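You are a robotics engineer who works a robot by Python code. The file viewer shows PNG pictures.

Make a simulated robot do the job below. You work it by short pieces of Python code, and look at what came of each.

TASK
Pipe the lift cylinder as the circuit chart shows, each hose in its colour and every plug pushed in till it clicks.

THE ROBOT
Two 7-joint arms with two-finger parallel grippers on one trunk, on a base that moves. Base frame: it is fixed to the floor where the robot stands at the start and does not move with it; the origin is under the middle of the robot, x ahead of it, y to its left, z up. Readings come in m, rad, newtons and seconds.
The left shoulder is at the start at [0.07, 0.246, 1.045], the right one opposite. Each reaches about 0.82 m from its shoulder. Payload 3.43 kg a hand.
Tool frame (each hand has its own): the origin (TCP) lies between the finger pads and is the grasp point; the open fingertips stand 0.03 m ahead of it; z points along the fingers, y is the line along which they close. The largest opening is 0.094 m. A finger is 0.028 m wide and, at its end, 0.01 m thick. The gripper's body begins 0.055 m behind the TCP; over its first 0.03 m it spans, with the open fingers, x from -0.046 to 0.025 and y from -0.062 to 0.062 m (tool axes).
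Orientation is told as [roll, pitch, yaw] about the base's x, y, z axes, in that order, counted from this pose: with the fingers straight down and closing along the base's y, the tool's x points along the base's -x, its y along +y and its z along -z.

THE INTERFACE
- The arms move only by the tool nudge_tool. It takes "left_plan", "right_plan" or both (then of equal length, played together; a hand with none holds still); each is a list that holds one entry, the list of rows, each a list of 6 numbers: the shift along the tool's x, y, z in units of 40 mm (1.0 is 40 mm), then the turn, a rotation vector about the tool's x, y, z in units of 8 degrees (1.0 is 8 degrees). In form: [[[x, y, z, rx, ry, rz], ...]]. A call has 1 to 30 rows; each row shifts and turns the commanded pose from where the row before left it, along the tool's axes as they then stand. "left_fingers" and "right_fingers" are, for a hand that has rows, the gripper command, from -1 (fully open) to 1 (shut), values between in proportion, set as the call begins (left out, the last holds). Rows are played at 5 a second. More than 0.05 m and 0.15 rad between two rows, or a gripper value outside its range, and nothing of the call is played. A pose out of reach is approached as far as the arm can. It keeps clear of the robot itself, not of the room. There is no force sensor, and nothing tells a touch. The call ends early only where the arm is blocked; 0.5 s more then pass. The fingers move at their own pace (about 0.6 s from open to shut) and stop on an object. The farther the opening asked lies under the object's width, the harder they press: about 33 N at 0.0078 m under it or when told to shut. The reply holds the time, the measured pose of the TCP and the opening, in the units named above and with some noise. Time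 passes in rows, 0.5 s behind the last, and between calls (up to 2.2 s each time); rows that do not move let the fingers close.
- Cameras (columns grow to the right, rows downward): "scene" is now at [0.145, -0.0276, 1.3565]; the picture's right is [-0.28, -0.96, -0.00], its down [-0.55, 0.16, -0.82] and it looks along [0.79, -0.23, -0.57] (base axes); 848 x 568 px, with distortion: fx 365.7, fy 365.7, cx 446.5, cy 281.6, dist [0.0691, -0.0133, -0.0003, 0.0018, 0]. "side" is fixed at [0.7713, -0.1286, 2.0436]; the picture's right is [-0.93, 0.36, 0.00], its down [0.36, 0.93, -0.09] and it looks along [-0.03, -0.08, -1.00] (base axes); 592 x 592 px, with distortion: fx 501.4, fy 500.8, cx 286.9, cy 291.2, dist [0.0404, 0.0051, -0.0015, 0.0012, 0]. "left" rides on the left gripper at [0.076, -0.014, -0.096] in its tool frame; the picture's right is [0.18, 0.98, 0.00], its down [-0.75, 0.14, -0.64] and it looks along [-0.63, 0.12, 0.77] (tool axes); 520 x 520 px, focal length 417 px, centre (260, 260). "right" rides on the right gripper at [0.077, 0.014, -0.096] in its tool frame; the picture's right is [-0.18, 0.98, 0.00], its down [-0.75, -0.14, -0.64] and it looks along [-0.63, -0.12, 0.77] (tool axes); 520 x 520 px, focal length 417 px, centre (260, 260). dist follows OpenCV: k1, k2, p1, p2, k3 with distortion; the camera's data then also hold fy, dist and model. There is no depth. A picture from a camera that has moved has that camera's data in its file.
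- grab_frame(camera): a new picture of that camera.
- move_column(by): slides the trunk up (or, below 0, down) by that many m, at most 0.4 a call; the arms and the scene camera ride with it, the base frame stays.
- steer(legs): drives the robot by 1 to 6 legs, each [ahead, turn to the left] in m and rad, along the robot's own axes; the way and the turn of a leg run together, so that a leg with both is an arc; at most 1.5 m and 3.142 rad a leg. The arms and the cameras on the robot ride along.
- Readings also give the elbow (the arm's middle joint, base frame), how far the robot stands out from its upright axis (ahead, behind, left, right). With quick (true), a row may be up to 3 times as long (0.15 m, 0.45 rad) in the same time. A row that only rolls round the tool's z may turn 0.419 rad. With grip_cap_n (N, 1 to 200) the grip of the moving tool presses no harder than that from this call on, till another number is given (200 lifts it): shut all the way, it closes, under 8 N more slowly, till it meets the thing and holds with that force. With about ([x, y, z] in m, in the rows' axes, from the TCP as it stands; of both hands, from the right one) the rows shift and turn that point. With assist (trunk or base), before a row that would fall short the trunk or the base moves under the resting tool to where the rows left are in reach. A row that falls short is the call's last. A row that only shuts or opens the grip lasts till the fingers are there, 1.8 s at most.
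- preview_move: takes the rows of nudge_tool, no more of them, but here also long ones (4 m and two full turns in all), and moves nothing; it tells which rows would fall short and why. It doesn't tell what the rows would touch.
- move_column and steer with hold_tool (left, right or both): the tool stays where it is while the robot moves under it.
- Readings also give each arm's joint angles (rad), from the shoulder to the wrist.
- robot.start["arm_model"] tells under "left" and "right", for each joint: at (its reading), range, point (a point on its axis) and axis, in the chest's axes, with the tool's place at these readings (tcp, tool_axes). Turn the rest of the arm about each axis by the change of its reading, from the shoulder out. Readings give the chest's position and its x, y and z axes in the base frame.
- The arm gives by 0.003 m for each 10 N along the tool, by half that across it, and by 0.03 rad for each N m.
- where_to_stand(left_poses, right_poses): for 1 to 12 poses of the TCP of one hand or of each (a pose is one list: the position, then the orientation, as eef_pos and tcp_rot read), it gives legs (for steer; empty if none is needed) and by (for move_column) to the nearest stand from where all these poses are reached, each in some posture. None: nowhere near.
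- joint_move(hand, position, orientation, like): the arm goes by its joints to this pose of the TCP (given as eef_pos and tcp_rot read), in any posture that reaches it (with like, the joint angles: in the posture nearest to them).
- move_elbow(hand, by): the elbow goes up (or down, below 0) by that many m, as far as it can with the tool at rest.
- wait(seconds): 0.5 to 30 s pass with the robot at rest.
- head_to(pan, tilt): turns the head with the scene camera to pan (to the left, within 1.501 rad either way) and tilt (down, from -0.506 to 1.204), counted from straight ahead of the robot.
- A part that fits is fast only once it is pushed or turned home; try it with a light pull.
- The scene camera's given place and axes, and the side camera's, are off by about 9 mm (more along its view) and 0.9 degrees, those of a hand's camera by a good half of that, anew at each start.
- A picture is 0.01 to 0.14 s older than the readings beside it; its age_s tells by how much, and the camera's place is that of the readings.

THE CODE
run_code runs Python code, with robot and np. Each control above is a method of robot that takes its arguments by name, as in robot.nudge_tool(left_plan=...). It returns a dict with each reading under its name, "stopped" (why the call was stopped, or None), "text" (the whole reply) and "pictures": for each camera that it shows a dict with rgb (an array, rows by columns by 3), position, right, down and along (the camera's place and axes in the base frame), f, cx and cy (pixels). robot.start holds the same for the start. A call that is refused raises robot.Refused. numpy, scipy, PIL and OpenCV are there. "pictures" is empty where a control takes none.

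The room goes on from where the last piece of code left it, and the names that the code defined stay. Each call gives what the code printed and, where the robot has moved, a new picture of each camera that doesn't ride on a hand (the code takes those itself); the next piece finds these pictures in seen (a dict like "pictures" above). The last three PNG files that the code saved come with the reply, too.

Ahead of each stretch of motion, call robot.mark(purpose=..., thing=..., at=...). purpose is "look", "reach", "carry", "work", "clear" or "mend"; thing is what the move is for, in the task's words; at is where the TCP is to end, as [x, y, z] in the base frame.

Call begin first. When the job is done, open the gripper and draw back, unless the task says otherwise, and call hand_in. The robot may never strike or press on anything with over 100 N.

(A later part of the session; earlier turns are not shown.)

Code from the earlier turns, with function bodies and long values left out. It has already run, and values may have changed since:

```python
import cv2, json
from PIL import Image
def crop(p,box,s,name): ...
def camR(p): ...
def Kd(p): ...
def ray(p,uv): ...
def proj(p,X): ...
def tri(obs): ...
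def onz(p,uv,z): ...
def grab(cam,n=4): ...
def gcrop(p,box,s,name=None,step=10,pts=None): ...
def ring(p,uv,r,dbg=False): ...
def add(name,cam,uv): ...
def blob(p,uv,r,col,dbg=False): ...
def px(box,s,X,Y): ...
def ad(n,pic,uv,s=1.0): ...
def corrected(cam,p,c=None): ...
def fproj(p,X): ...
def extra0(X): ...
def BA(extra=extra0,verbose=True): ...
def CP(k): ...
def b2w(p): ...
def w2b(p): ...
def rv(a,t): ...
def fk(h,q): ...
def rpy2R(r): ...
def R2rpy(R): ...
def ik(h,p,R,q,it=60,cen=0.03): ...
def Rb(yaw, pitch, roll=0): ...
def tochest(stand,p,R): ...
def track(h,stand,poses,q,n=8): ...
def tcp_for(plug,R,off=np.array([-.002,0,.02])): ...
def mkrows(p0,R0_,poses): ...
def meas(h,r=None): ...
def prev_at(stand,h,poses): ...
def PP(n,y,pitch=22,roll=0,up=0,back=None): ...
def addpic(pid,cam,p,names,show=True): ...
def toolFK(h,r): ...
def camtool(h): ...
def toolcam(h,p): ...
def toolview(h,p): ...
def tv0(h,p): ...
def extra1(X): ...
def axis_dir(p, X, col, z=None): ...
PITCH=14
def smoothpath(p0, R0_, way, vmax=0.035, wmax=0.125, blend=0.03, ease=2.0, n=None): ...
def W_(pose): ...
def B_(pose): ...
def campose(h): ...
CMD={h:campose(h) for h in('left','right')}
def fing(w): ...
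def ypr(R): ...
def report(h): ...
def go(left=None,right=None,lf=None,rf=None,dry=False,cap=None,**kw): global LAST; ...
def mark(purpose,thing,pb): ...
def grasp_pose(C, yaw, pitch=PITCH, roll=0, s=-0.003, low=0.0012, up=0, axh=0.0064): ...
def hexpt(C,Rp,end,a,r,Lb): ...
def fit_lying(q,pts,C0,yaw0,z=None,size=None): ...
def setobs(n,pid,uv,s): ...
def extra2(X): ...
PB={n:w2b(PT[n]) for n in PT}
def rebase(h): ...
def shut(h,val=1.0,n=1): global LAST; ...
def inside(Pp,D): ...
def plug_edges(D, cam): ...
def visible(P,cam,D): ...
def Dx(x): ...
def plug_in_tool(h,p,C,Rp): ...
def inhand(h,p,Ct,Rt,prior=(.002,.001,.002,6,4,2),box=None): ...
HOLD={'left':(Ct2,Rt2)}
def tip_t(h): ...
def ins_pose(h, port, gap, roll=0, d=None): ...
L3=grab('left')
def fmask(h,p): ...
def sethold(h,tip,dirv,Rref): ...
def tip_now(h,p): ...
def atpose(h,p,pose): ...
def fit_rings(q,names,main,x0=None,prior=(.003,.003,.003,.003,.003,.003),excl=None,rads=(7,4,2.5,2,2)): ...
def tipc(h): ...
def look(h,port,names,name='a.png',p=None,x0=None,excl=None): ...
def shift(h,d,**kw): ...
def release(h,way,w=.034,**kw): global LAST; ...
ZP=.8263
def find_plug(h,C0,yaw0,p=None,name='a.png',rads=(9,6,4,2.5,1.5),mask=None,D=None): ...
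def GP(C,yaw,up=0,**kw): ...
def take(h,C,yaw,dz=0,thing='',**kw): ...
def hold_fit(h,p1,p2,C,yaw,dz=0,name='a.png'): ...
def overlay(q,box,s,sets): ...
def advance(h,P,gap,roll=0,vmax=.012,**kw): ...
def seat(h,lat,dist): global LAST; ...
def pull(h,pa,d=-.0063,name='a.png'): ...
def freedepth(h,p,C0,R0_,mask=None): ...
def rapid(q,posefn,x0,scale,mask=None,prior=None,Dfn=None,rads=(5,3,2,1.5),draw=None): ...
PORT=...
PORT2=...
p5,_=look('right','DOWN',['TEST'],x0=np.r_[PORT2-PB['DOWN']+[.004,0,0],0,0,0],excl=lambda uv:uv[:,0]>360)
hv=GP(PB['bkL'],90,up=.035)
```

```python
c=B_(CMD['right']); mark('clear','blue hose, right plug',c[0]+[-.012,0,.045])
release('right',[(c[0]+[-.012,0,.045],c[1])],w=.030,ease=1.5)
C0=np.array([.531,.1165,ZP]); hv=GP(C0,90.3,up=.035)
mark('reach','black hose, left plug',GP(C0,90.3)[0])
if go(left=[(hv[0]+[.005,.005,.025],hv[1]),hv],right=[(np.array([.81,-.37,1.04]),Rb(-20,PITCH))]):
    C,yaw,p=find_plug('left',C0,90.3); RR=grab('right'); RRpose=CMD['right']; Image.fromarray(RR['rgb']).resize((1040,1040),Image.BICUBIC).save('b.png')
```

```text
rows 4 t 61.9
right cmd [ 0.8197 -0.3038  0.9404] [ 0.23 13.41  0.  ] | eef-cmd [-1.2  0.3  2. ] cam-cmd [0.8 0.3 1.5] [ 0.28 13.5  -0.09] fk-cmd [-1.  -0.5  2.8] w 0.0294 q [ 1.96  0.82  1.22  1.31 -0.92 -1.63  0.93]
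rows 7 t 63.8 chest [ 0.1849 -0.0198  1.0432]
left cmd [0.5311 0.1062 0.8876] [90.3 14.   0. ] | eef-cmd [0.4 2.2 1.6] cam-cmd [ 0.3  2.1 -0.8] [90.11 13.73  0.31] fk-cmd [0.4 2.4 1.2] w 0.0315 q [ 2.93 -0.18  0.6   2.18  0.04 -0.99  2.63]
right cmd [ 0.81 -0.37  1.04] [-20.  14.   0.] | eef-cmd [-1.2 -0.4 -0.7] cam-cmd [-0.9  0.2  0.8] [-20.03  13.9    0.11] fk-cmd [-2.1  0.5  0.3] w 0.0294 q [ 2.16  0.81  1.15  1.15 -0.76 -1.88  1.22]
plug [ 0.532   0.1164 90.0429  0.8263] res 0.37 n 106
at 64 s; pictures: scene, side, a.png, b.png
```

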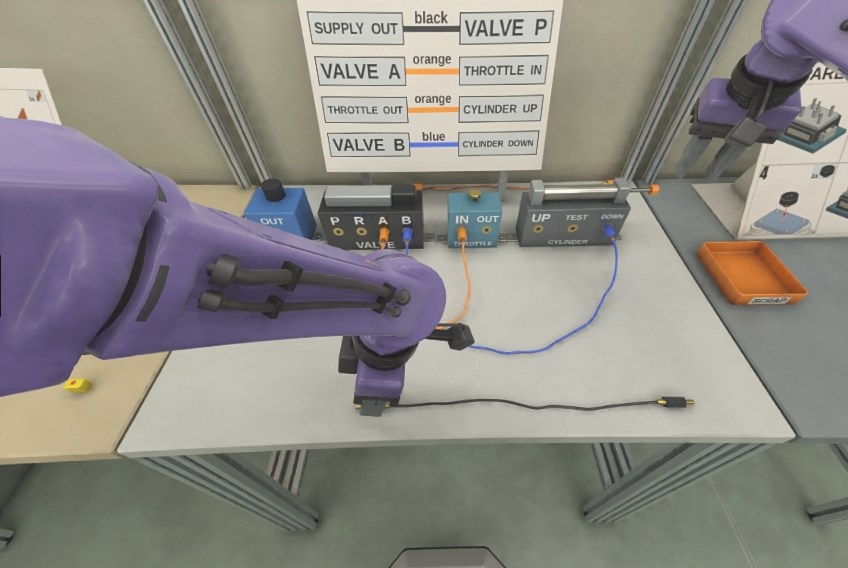

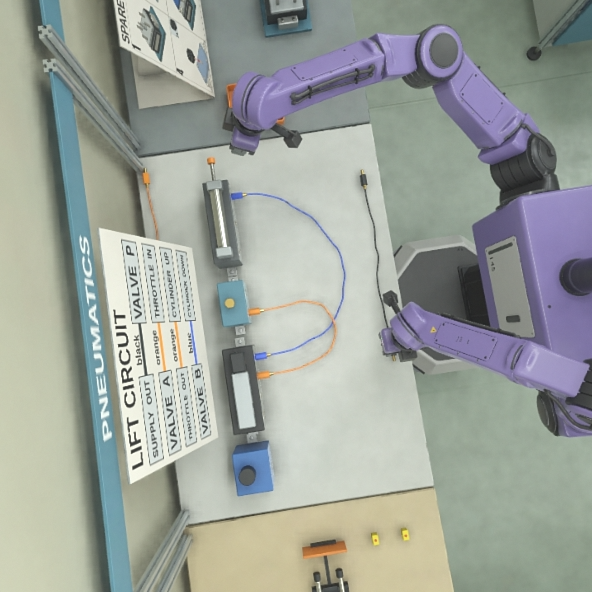

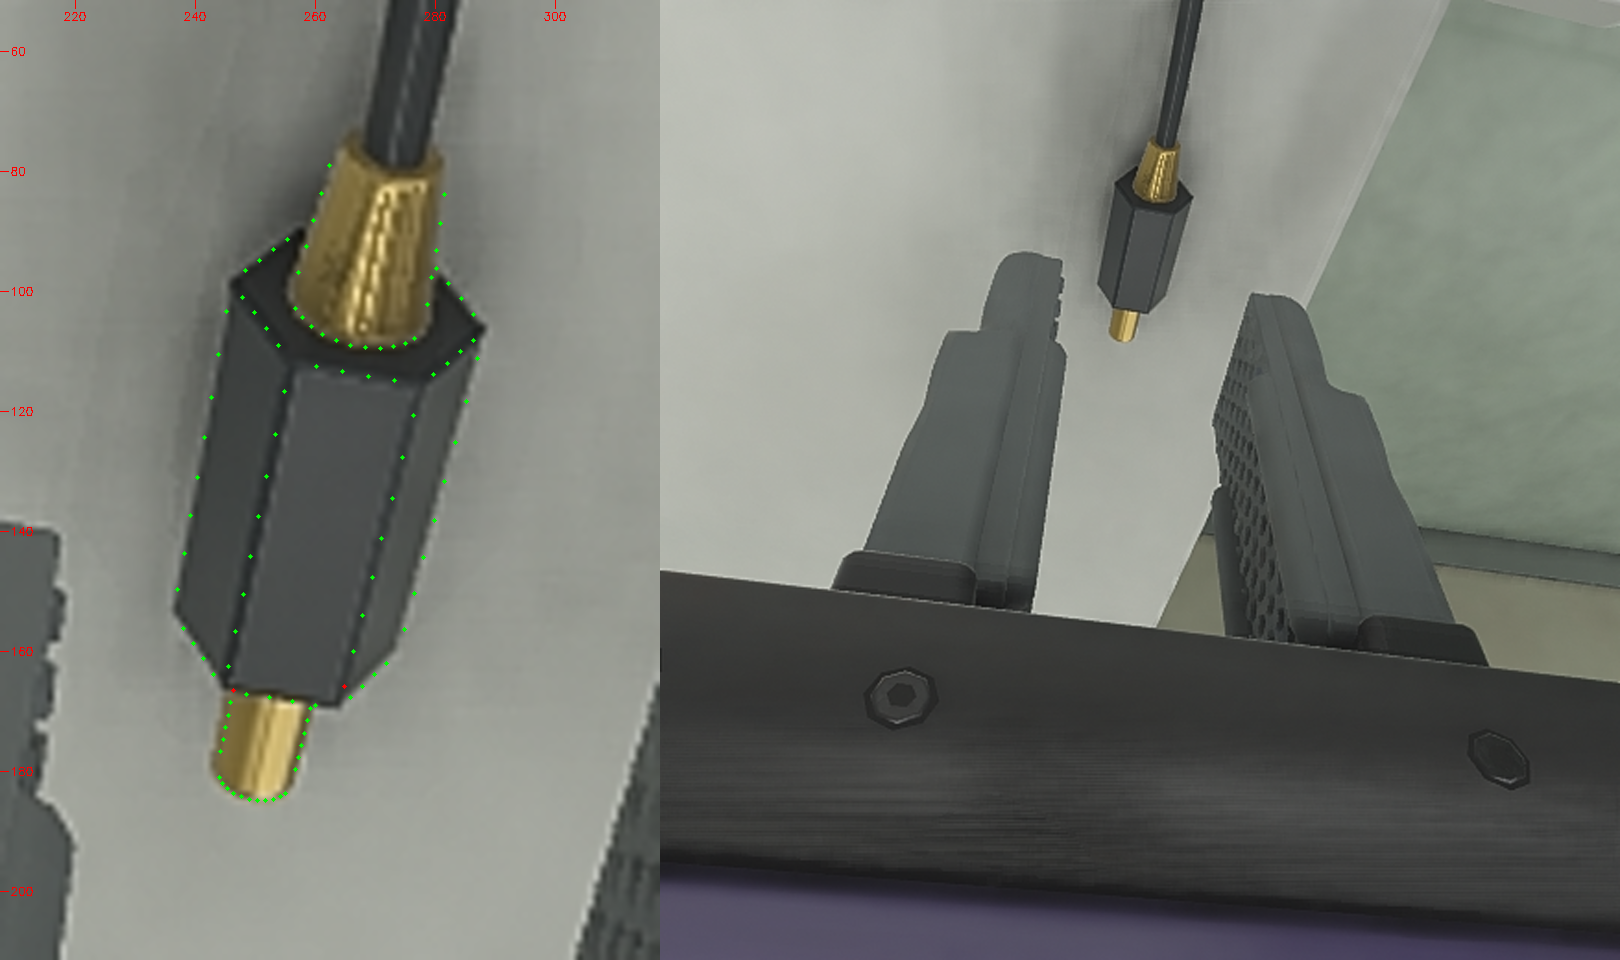

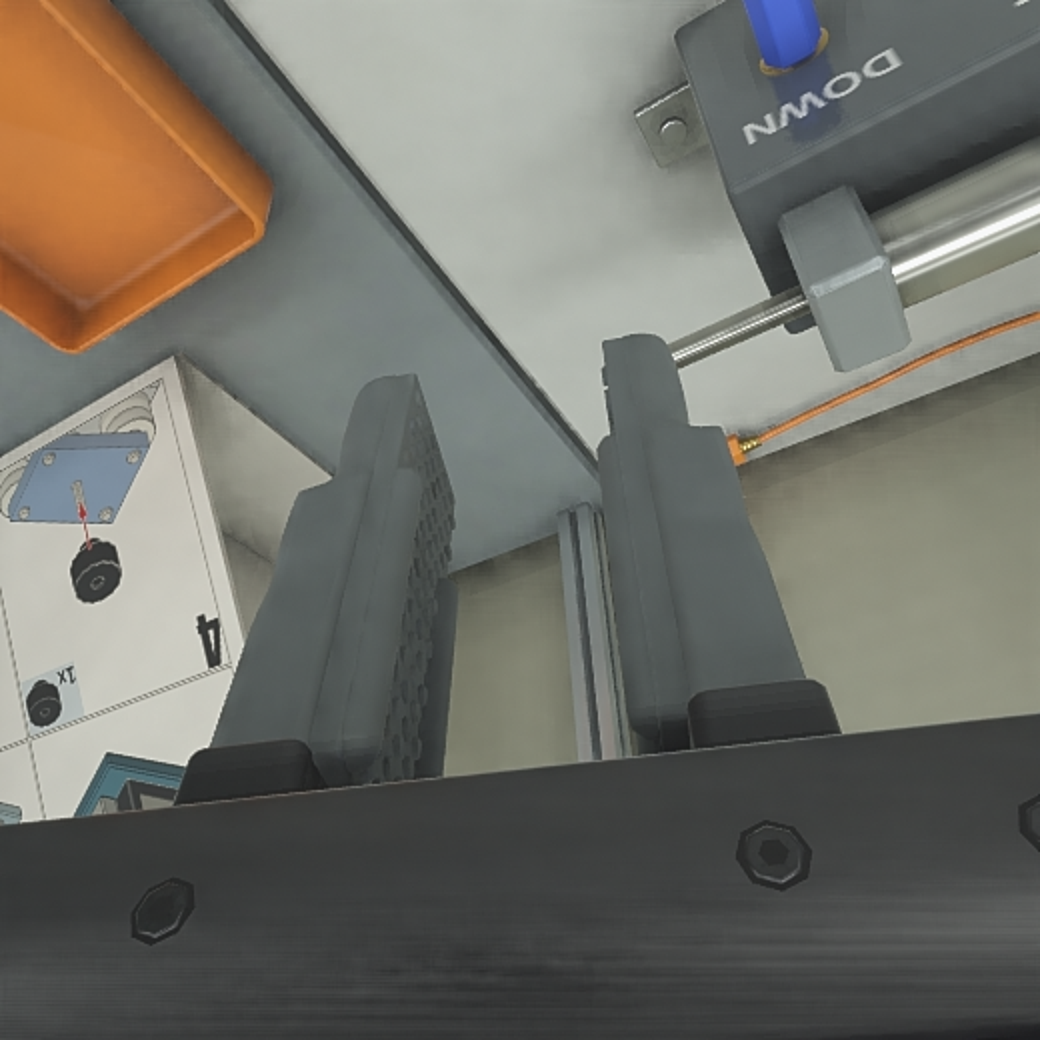

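```python
p1,p2=take('left',C,yaw,dz=-.0002,s=-.0033,thing='black hose, left plug')
hold_fit('left',p1,p2,C,yaw,dz=-.0002)
```

```text
rows 4 t 65.1 chest [ 0.185  -0.0199  1.0455]
left cmd [0.532  0.1058 0.8524] [90.04 14.    0.  ] | eef-cmd [0.4 2.9 0.6] cam-cmd [-0.1  2.3 -0.4] [90.12 13.77  0.42] fk-cmd [-0.3  2.2  1.2] w 0.0315 q [ 2.81 -0.21  0.6   2.18 -0.08 -0.87  2.68]
t 65.6 None
left cmd [0.532  0.1058 0.8524] [90.04 14.    0.  ] | eef-cmd [0.1 2.8 0.7] cam-cmd [-0.5  1.3 -0.8] [90.07 13.73 -0.14] fk-cmd [-0.5  2.3  1.1] w 0.0144 q [ 2.82 -0.22  0.6   2.18 -0.08 -0.86  2.68]
open [ 0.5324  0.1159 89.6826  0.8261] 0.4244654820747903 97
tool [-0.0034 -0.0004  0.028 ] [-0.9703 -0.0063  0.2419]
in hand: shift mm [-0.17  0.6   0.01] turn [ 0.3 -0.1  1.2] res 0.27 n 59 C [-0.0033  0.0002  0.0279] dir [-0.9708  0.0145  0.2395]
tip [-0.029   0.0006  0.0343]
at 66 s; pictures: scene, side, a.png
```

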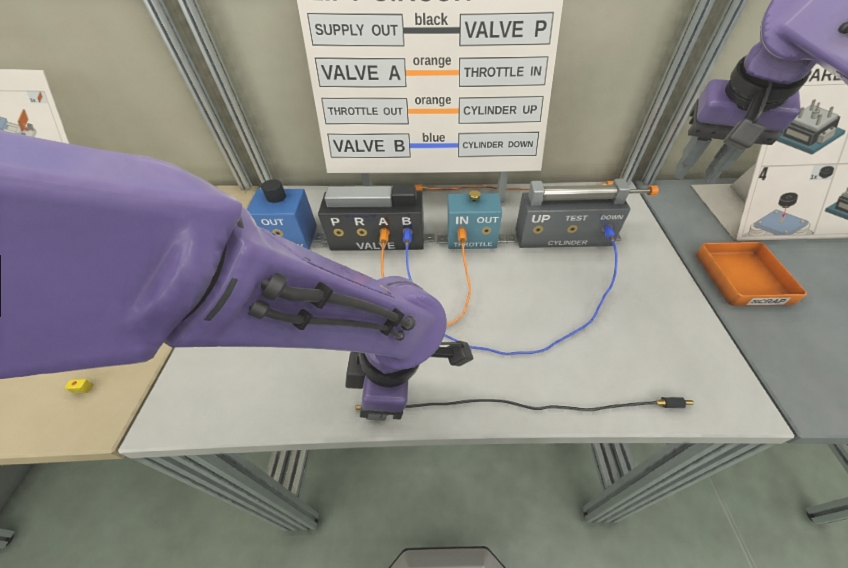

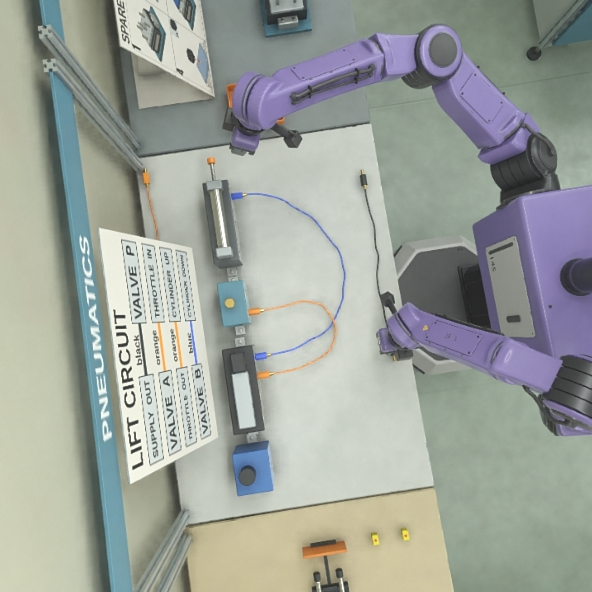

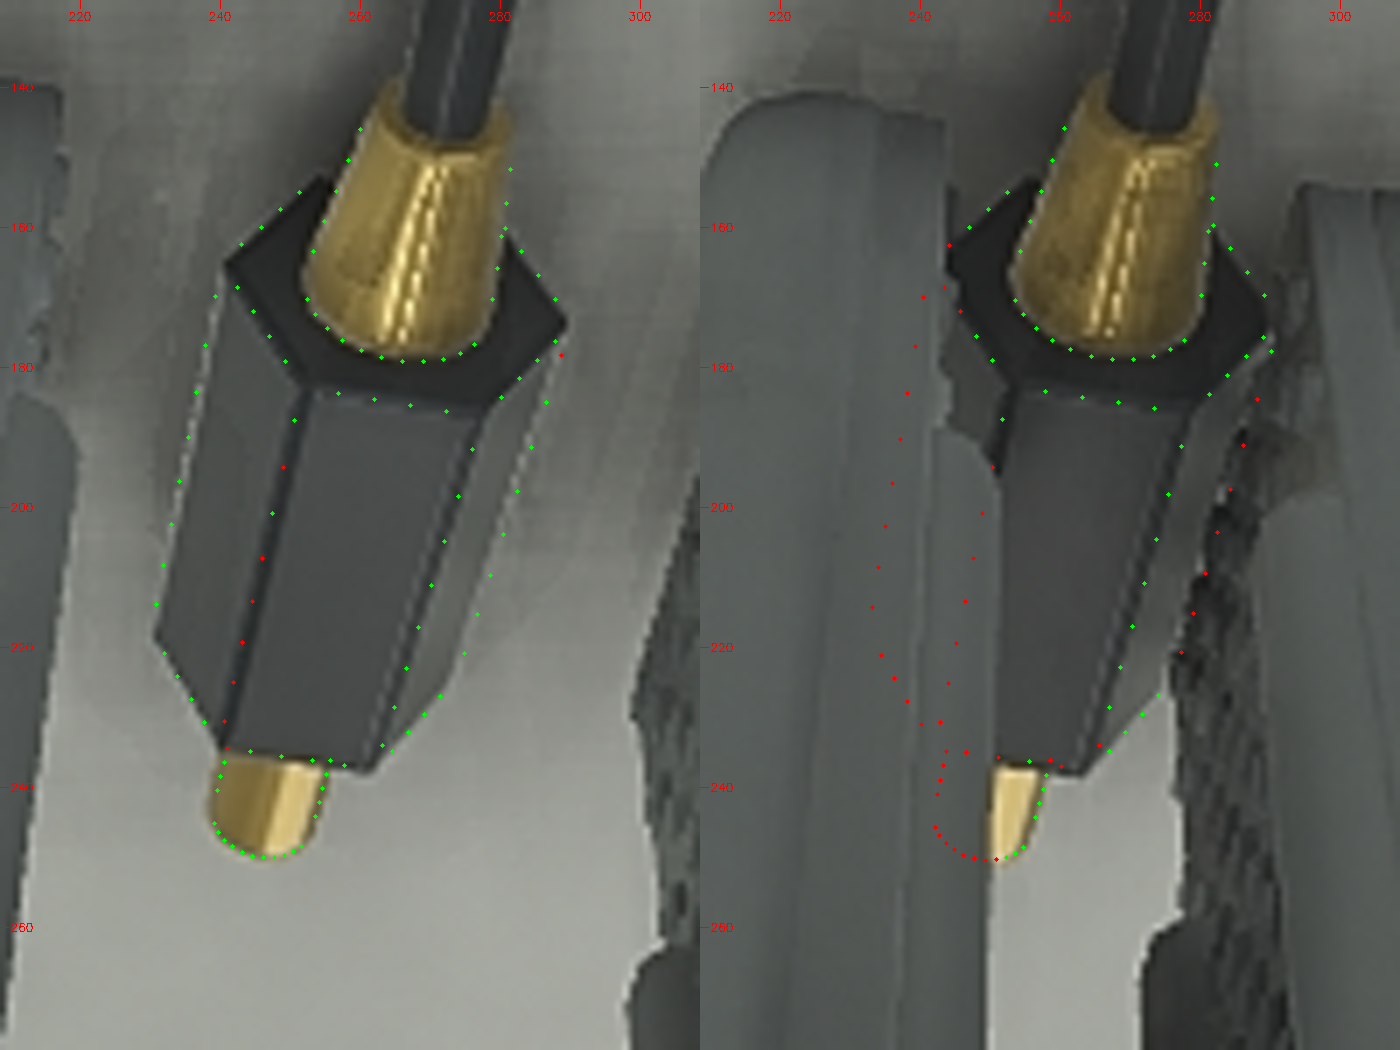

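```python
OFFL=np.array([-.0002,.0003,.001])
pre=ins_pose('left','S',.018,d=OFFL); c=B_(CMD['left'])
mark('carry','black hose, left plug to SUPPLY OUT',pre[0])
go(left=[(c[0]+[.003,.02,.035],c[1]),(np.array([.56,.235,.895]),Rb(78,PITCH)),(np.array([.62,.305,.897]),Rb(48,PITCH)),(np.array([.71,.33,.897]),Rb(15,PITCH)),pre],vmax=.028)
p3=grab('left'); H0=HOLD['left']; C2,R2,im=inhand('left',p3,*HOLD['left'],prior=(.002,.002,.0002,6,2,2)); HOLD['left']=(C2,R2); print(tip_t('left'))
_,PORT=look('left','S',['S','P'],p=p3,x0=np.r_[OFFL,0,0,0],excl=lambda uv:((uv[:,0]>251)&(uv[:,1]>250))|(uv[:,0]<170))
Image.fromarray(np.hstack([gcrop(p2,(220,125,310,275),7,step=20),gcrop(p3,(220,125,310,275),7,step=20)])).save('b.png')
```

```text
rows 20 t 70.1 chest [ 0.1849 -0.0198  1.0458]
left cmd [0.8053 0.3265 0.8957] [-0.83 13.86 -0.  ] | eef-cmd [ 0.9  1.7 -1.4] cam-cmd [ 1.1  1.7 -3.3] [-0.85 13.88  0.16] fk-cmd [ 0.6  2.  -1.2] w 0.0144 q [ 2.3   0.61  0.52  1.44 -0.66 -1.11  0.7 ]
in hand: shift mm [ 0.1  -0.07 -0.09] turn [-0.4 -0.6 -0.5] res 0.29 n 56 C [-0.0033  0.0001  0.028 ] dir [-0.9734  0.005   0.2291]
[-0.0291  0.0003  0.0341]
rings ['S', 'P'] offset mm/mrad [ 0.87 -0.16  1.6   0.    0.02 -0.02] +- [2.32 0.37 1.58] res 0.01 n [32  0]
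port [0.8607 0.3261 0.87  ] tip-port mm [-18.97   0.14  -0.41] dir [ 0.9999 -0.0095  0.0107]
at 70 s; pictures: scene, side, a.png, b.png
```

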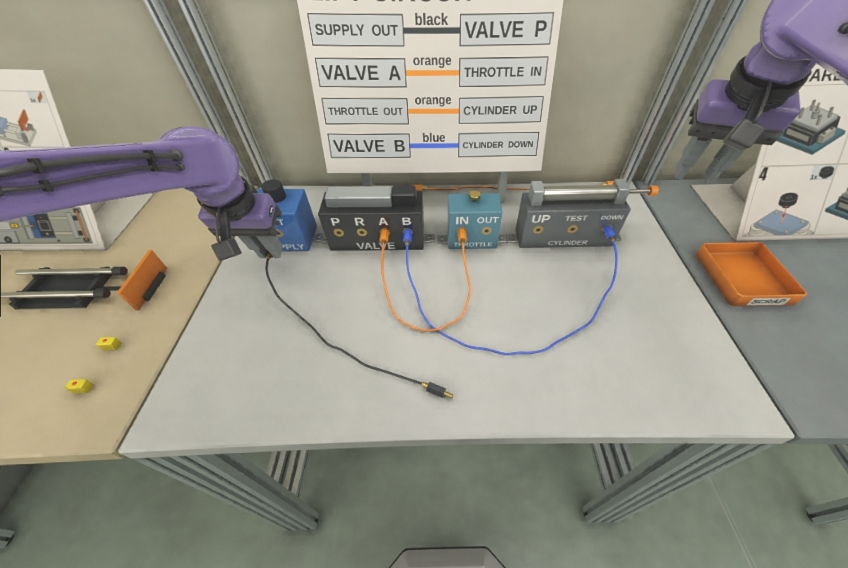

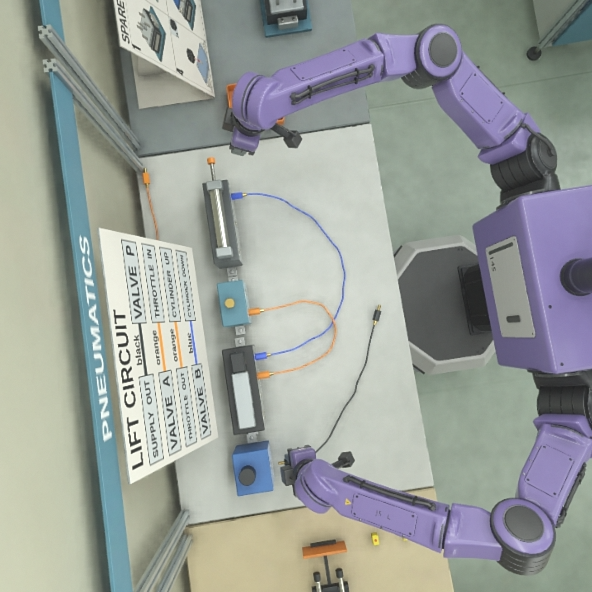

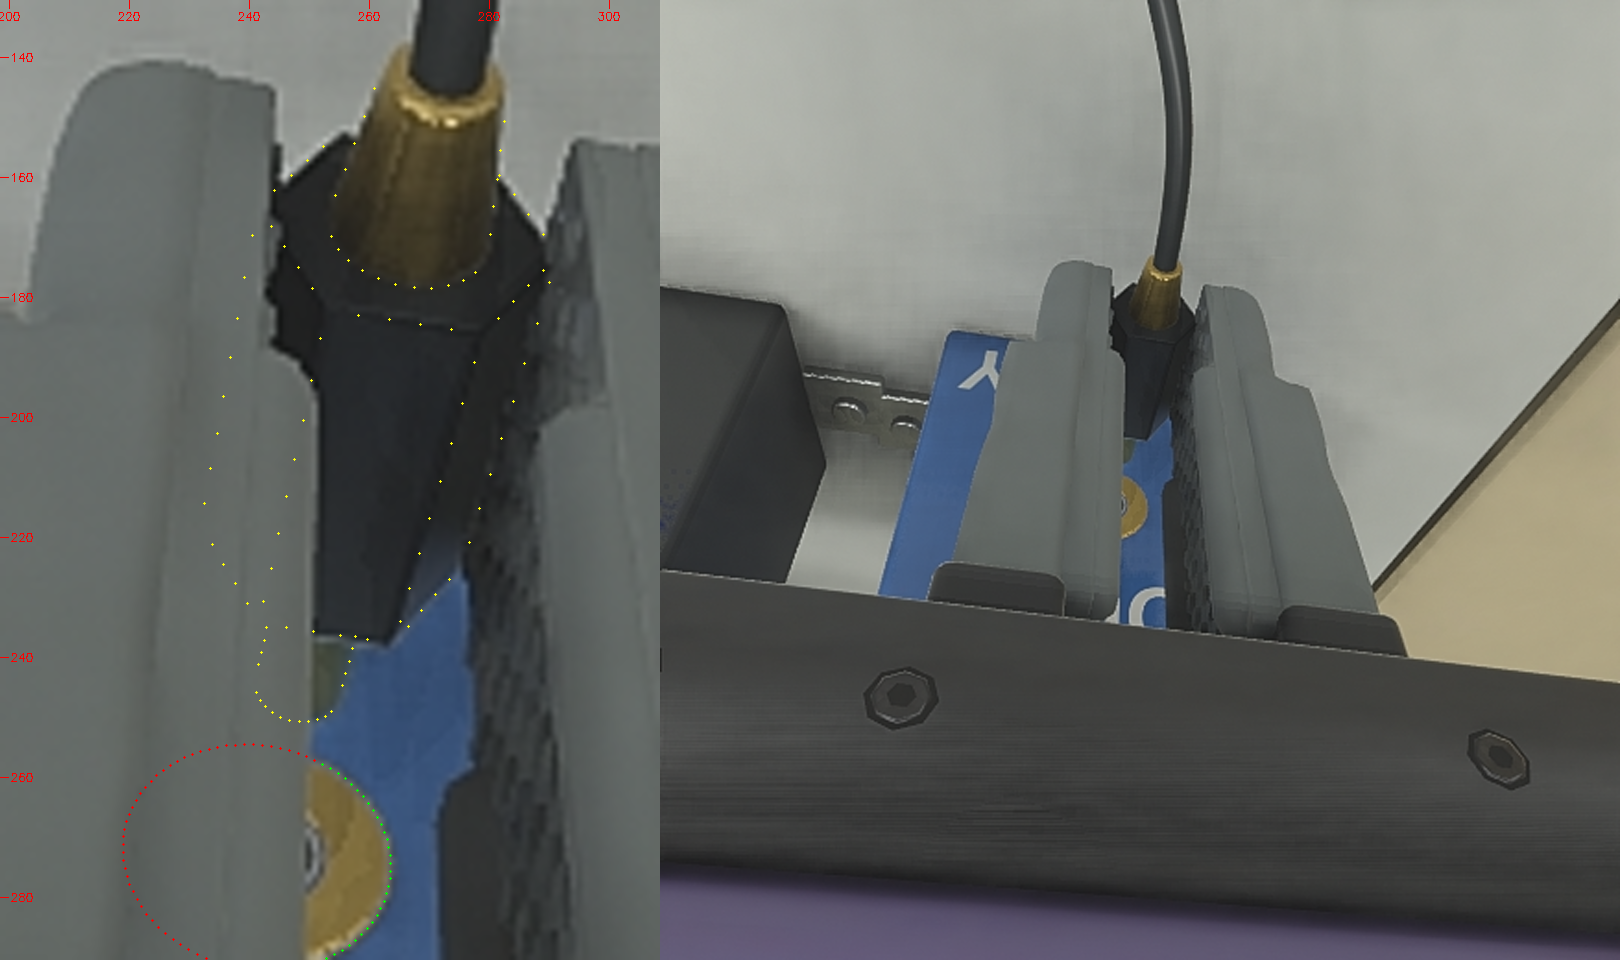

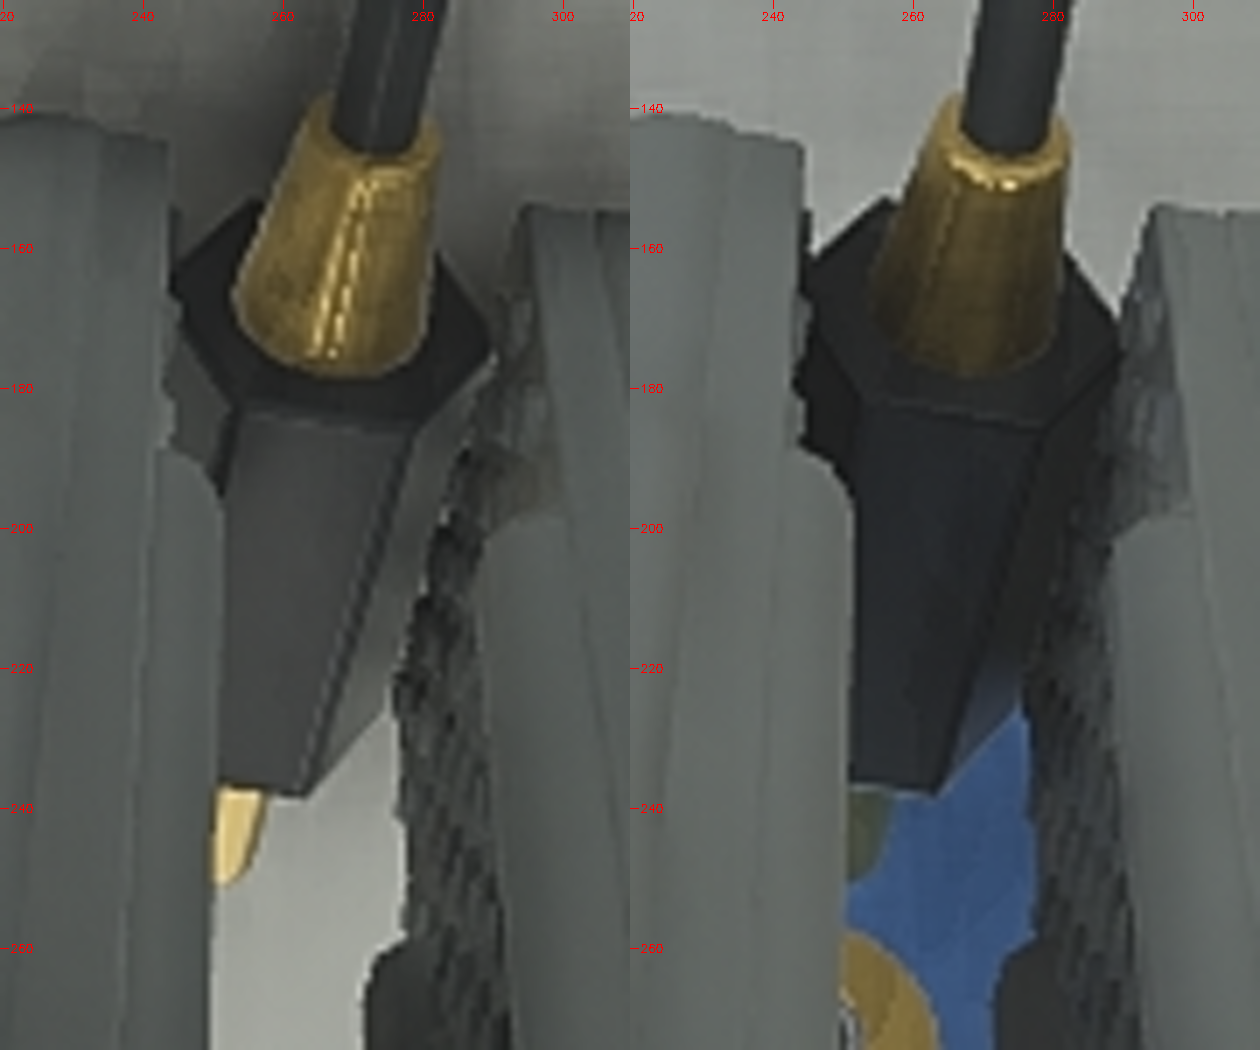

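```python
def edge_rows(p,cols,r0,r1,ch=None):
    im=p['rgb'].astype(np.float32); out=[]
    for c,ra in zip(cols,np.linspace(r0,r1,len(cols))):
        s=np.arange(ra-4,ra+4,.1).astype(np.float32); pr=cv2.remap(im,np.full_like(s,c)[None],s[None],cv2.INTER_CUBIC)[0]
        v=pr[:,0] ; g=v[:-10]-v[10:]; out.append((c,s[5:-5][g.argmax()]))
    return np.array(out)
def onu(q,uv,u):
    o,v=ray(q,uv); o=w2b(o);v=w2b(v); return o+v*(u-o[0])/v[0]
preB=(np.array([0.797,0.0803,0.8946]),Rb(.89,12.16,0))
q=atpose('left',L3,W_(preB)); xB,_,_=fit_rings(q,['B','R','P','IN'],'B'); PBf=PB['R']+xB[:3]
E=edge_rows(L3,np.arange(370,511,20),229.5,253); Hs=[PBf[2]-onu(q,uv,PBf[0])[2] for uv in E]; print(np.round(np.array(Hs)*1e3,2)); HB=np.mean(Hs[:4])
q=atpose('left',p3,CMD['left']); E=edge_rows(p3,np.arange(163,196,6),180.3,184); print(E)
o=w2b(q['position']); 
for u in(.858,.859,.860,.861,.862):
    P=o+(PORT-o)*(u-o[0])/(PORT[0]-o[0]); print(u,P,np.round(np.mean([P[2]-onu(q,uv,u)[2] for uv in E])*1e3,2))
gcrop(p3,(130,160,230,220),10,'a.png',10,pts=E)
```

```text
rings ['B', 'R', 'P', 'IN'] offset mm/mrad [-0.51  0.82  1.15  0.61 -0.07 -1.58] +- [0.09 0.06 0.07] res 0.12 n [28 90 52 16]
[47.42 47.54 47.44 47.41 47.53 47.2  47.33 47.45]
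[[163.   178.7 ]
 [169.   179.54]
 [175.   180.48]
 [181.   181.52]
 [187.   182.46]
 [193.   183.4 ]]
0.858 [0.858  0.3259 0.8718] 47.42
0.859 [0.859  0.326  0.8712] 47.76
0.86 [0.86   0.3261 0.8705] 48.09
0.861 [0.861  0.3262 0.8698] 48.42
0.862 [0.862  0.3263 0.8691] 48.75
at 70 s; pictures: a.png
```

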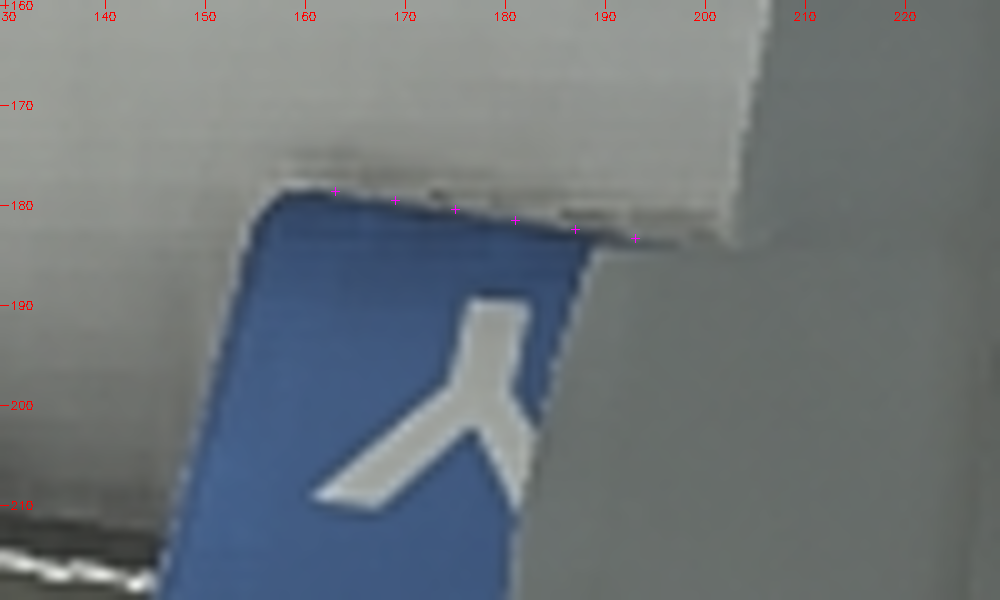

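```python
PORT=np.array([.8586,.3260,.8714])
mark('work','black hose, left plug into SUPPLY OUT',ins_pose('left',PORT,-.013)[0])
advance('left',PORT,.003)
p4,PORT2=look('left','S',['S'],x0=np.r_[PORT-PB['S'],0,0,0],excl=lambda uv:((uv[:,0]>251)&(uv[:,1]>243)))
q=atpose('left',p4,CMD['left']); o=w2b(q['position']); E=edge_rows(p4,np.arange(160,196,6),157,162); print(E)
for u in(.857,.858,.859,.860):
    P=o+(PORT2-o)*(u-o[0])/(PORT2[0]-o[0]); print(u,np.round((tipc('left')[0]-P)*1e3,2),np.round(np.mean([P[2]-onu(q,uv,u)[2] for uv in E])*1e3,2))
gcrop(p4,(130,135,230,195),10,'b.png',10,pts=E)
```

```text
rows 3 t 71.0 chest [ 0.185  -0.0198  1.0458]
left cmd [0.8194 0.3259 0.8979] [-0.29 13.24 -0.  ] | eef-cmd [-0.4  1.2 -1.8] cam-cmd [-1.6  0.9 -2.9] [-0.47 13.37  0.02] fk-cmd [-0.5  2.6 -1.1] w 0.0144 q [ 2.26  0.58  0.53  1.36 -0.62 -1.15  0.68]
rings ['S'] offset mm/mrad [ 1.35  0.22  1.54  0.   -0.03 -0.03] +- [2.55 0.46 1.92] res 0.11 n [25]
port [0.8612 0.3265 0.8699] tip-port mm [-5.59 -0.53  1.46] dir [1. 0. 0.]
[[160.  155.5]
 [166.  155.7]
 [172.  156.7]
 [178.  157.7]
 [184.  158.6]
 [190.  159.8]]
0.857 [-1.4 -0.1 -1.8] 46.45
0.858 [-2.4  -0.2  -1.02] 46.82
0.859 [-3.4  -0.3  -0.24] 47.18
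0.86 [-4.4  -0.41  0.53] 47.55
at 71 s; pictures: scene, side, a.png, b.png
```

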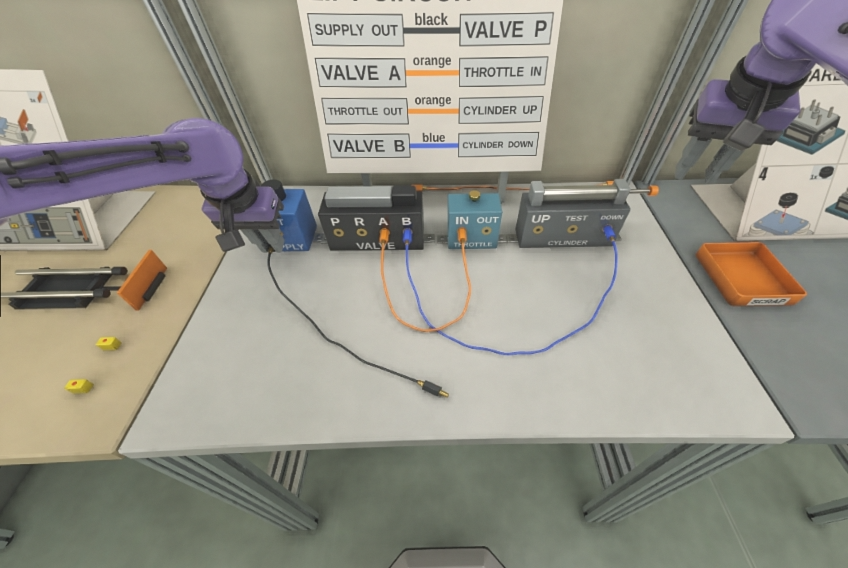

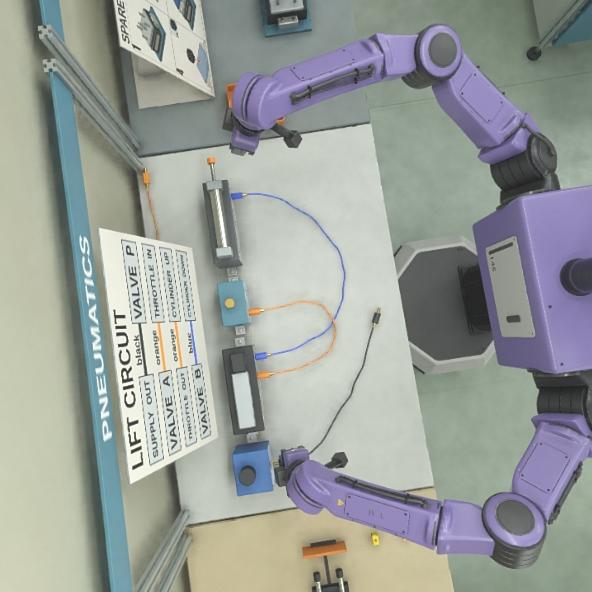

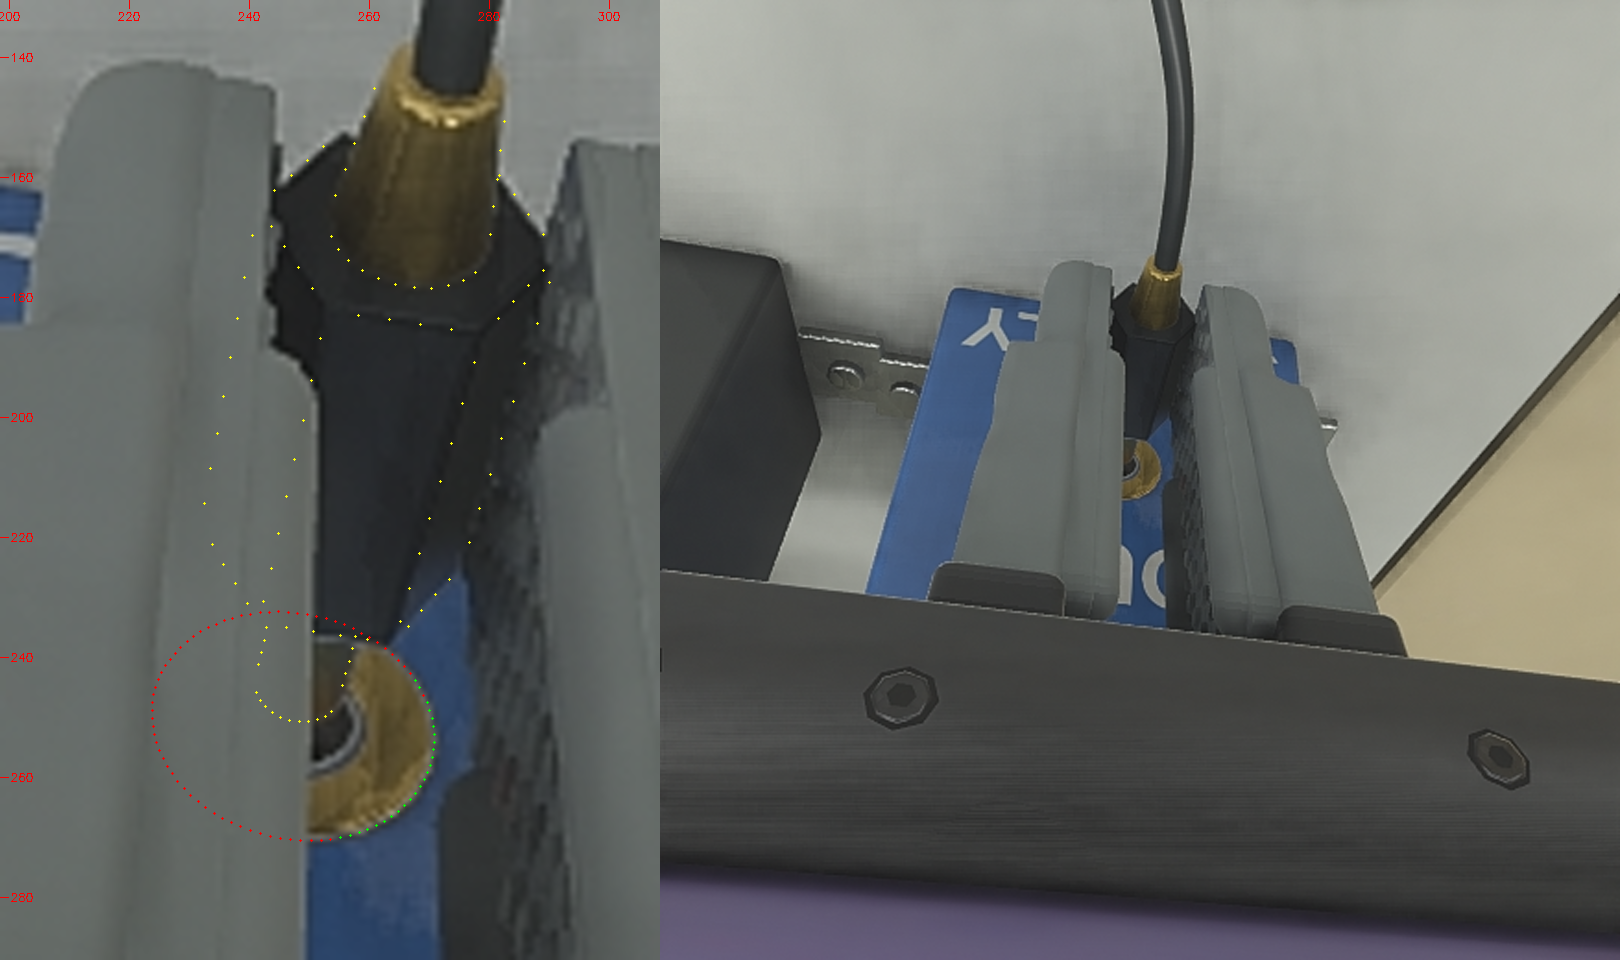

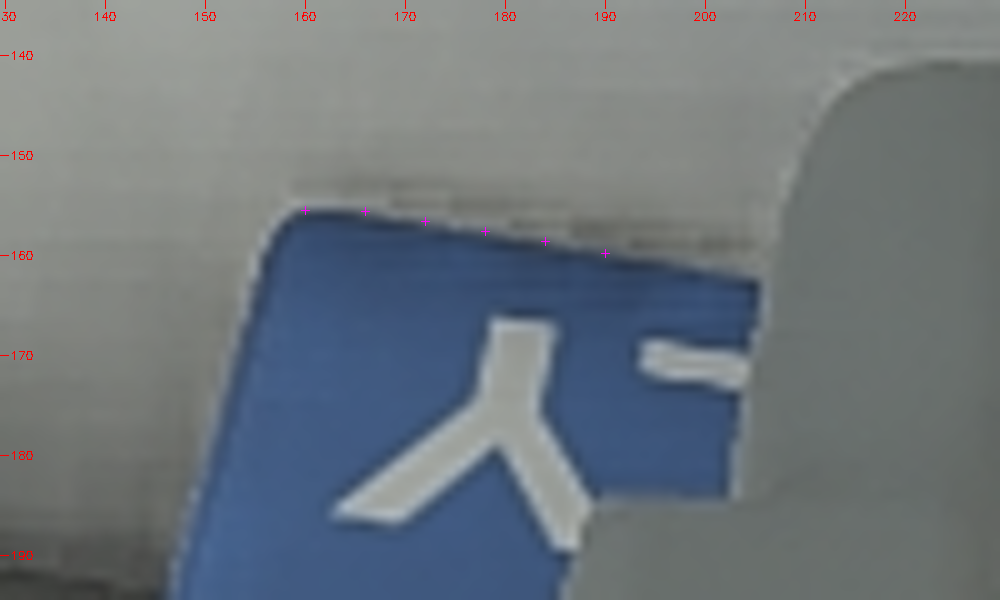

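```python
seat('left',(.0003,-.0001),.0203)
p5=grab('left'); Image.fromarray(np.hstack([gcrop(p5,(220,140,310,290),6,step=20),cv2.resize(p5['rgb'],(900,900),interpolation=cv2.INTER_CUBIC)])).save('a.png')
```

```text
None 72.8 [0.1851, -0.0206, 1.0428]
left cmd [0.8397 0.3262 0.8978] [-0.29 13.24 -0.  ] | eef-cmd [-5.8  1.6 -1.7] cam-cmd [-5.2  2.5 -3.1] [-0.35 12.44 -0.13] fk-cmd [-3.5  1.9 -1.8] w 0.0144 q [ 2.18  0.55  0.59  1.23 -0.57 -1.22  0.65]
at 73 s; pictures: scene, side, a.png
```

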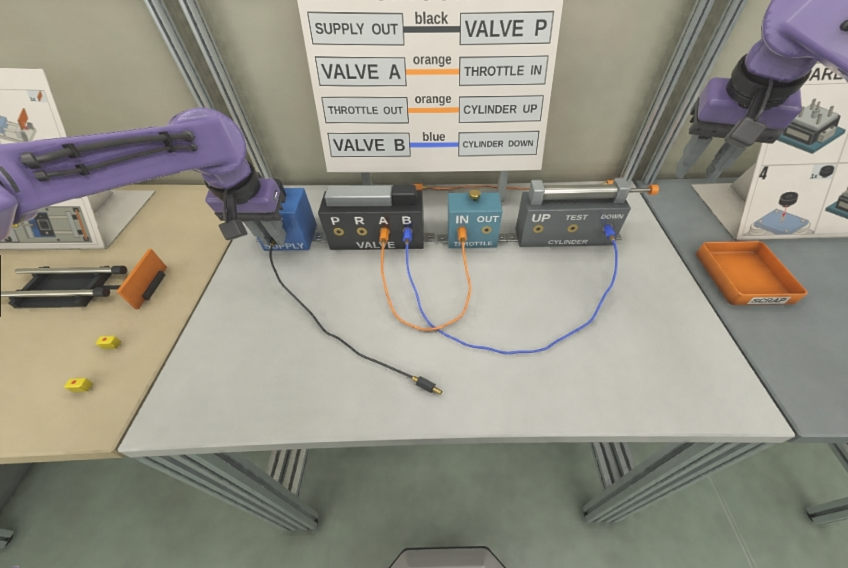

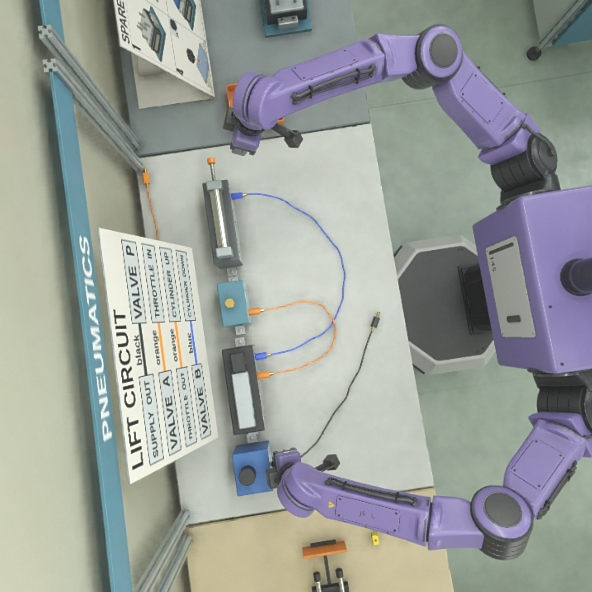

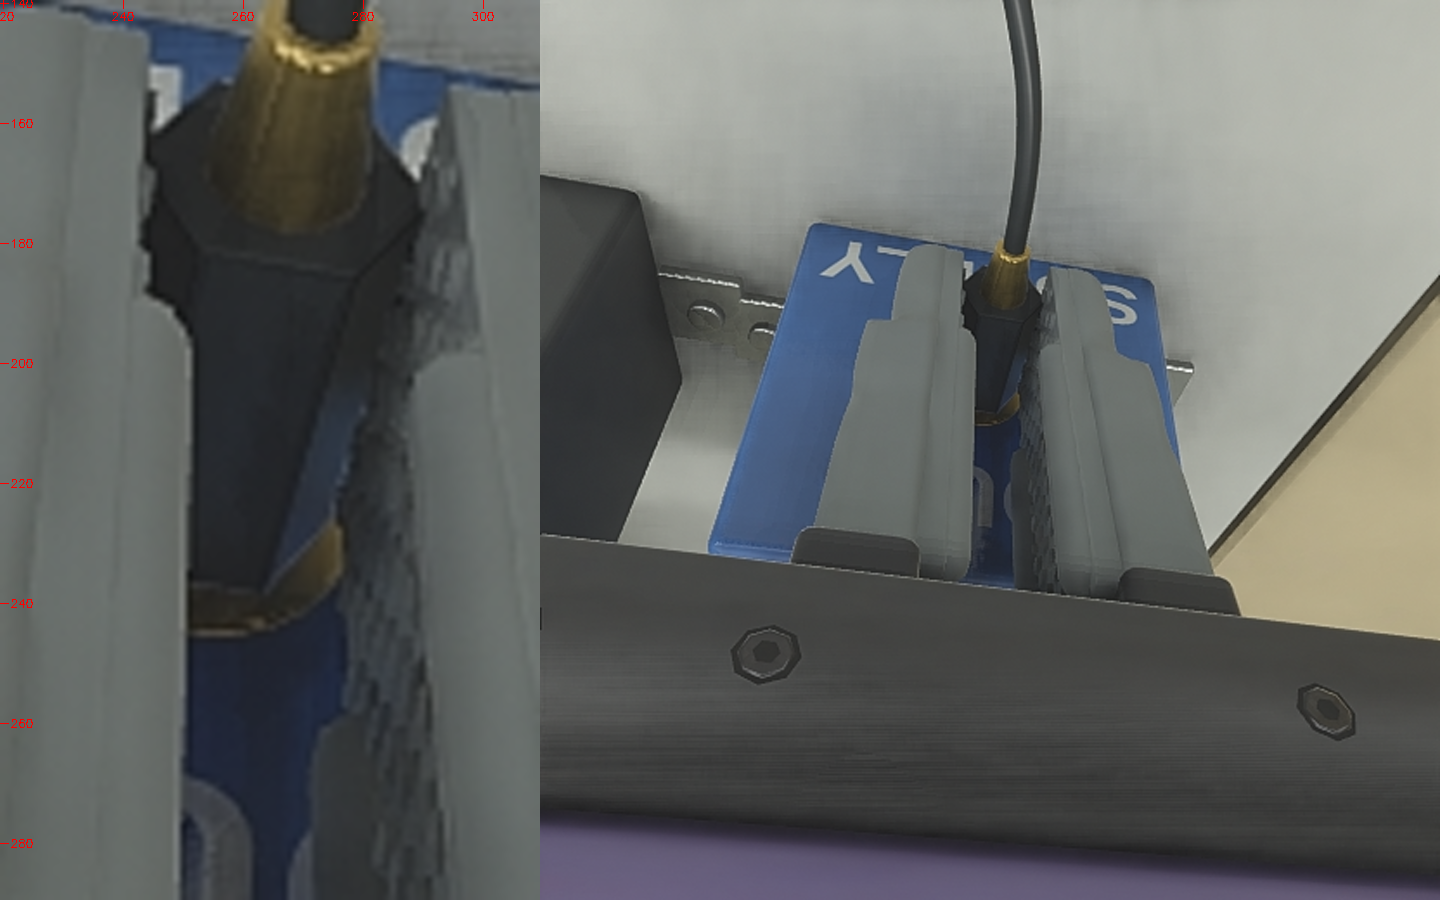

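```python
p6=pull('left',p5,d=-.0068)
sc=corrected('scene',grab('scene')); sdn=corrected('side',grab('side'))
C0=w2b(onz(sdn,blob(sdn,(375,322),14,'black'),ZP)); print(C0,w2b(onz(sc,blob(sc,(425,385),16,'black'),ZP)))
Image.fromarray(np.hstack([axis_dir(q,b2w(C0),0) for q in(sc,sdn)])).save('c.png')
```

```text
rows 4 t 73.9 chest [ 0.1865 -0.0206  1.0425]
left cmd [0.8329 0.3262 0.8978] [-0.29 13.24 -0.  ] | eef-cmd [ 0.7  1.6 -2.1] cam-cmd [ 0.6  1.1 -1.8] [-0.31 13.24 -0.26] fk-cmd [ 2.2  1.9 -1.9] w 0.0144 q [ 2.2   0.56  0.58  1.26 -0.59 -1.19  0.66]
[0.5626 0.0436 0.8263] [0.562  0.0445 0.8263]
at 74 s; pictures: scene, side, a.png, b.png, c.png
```

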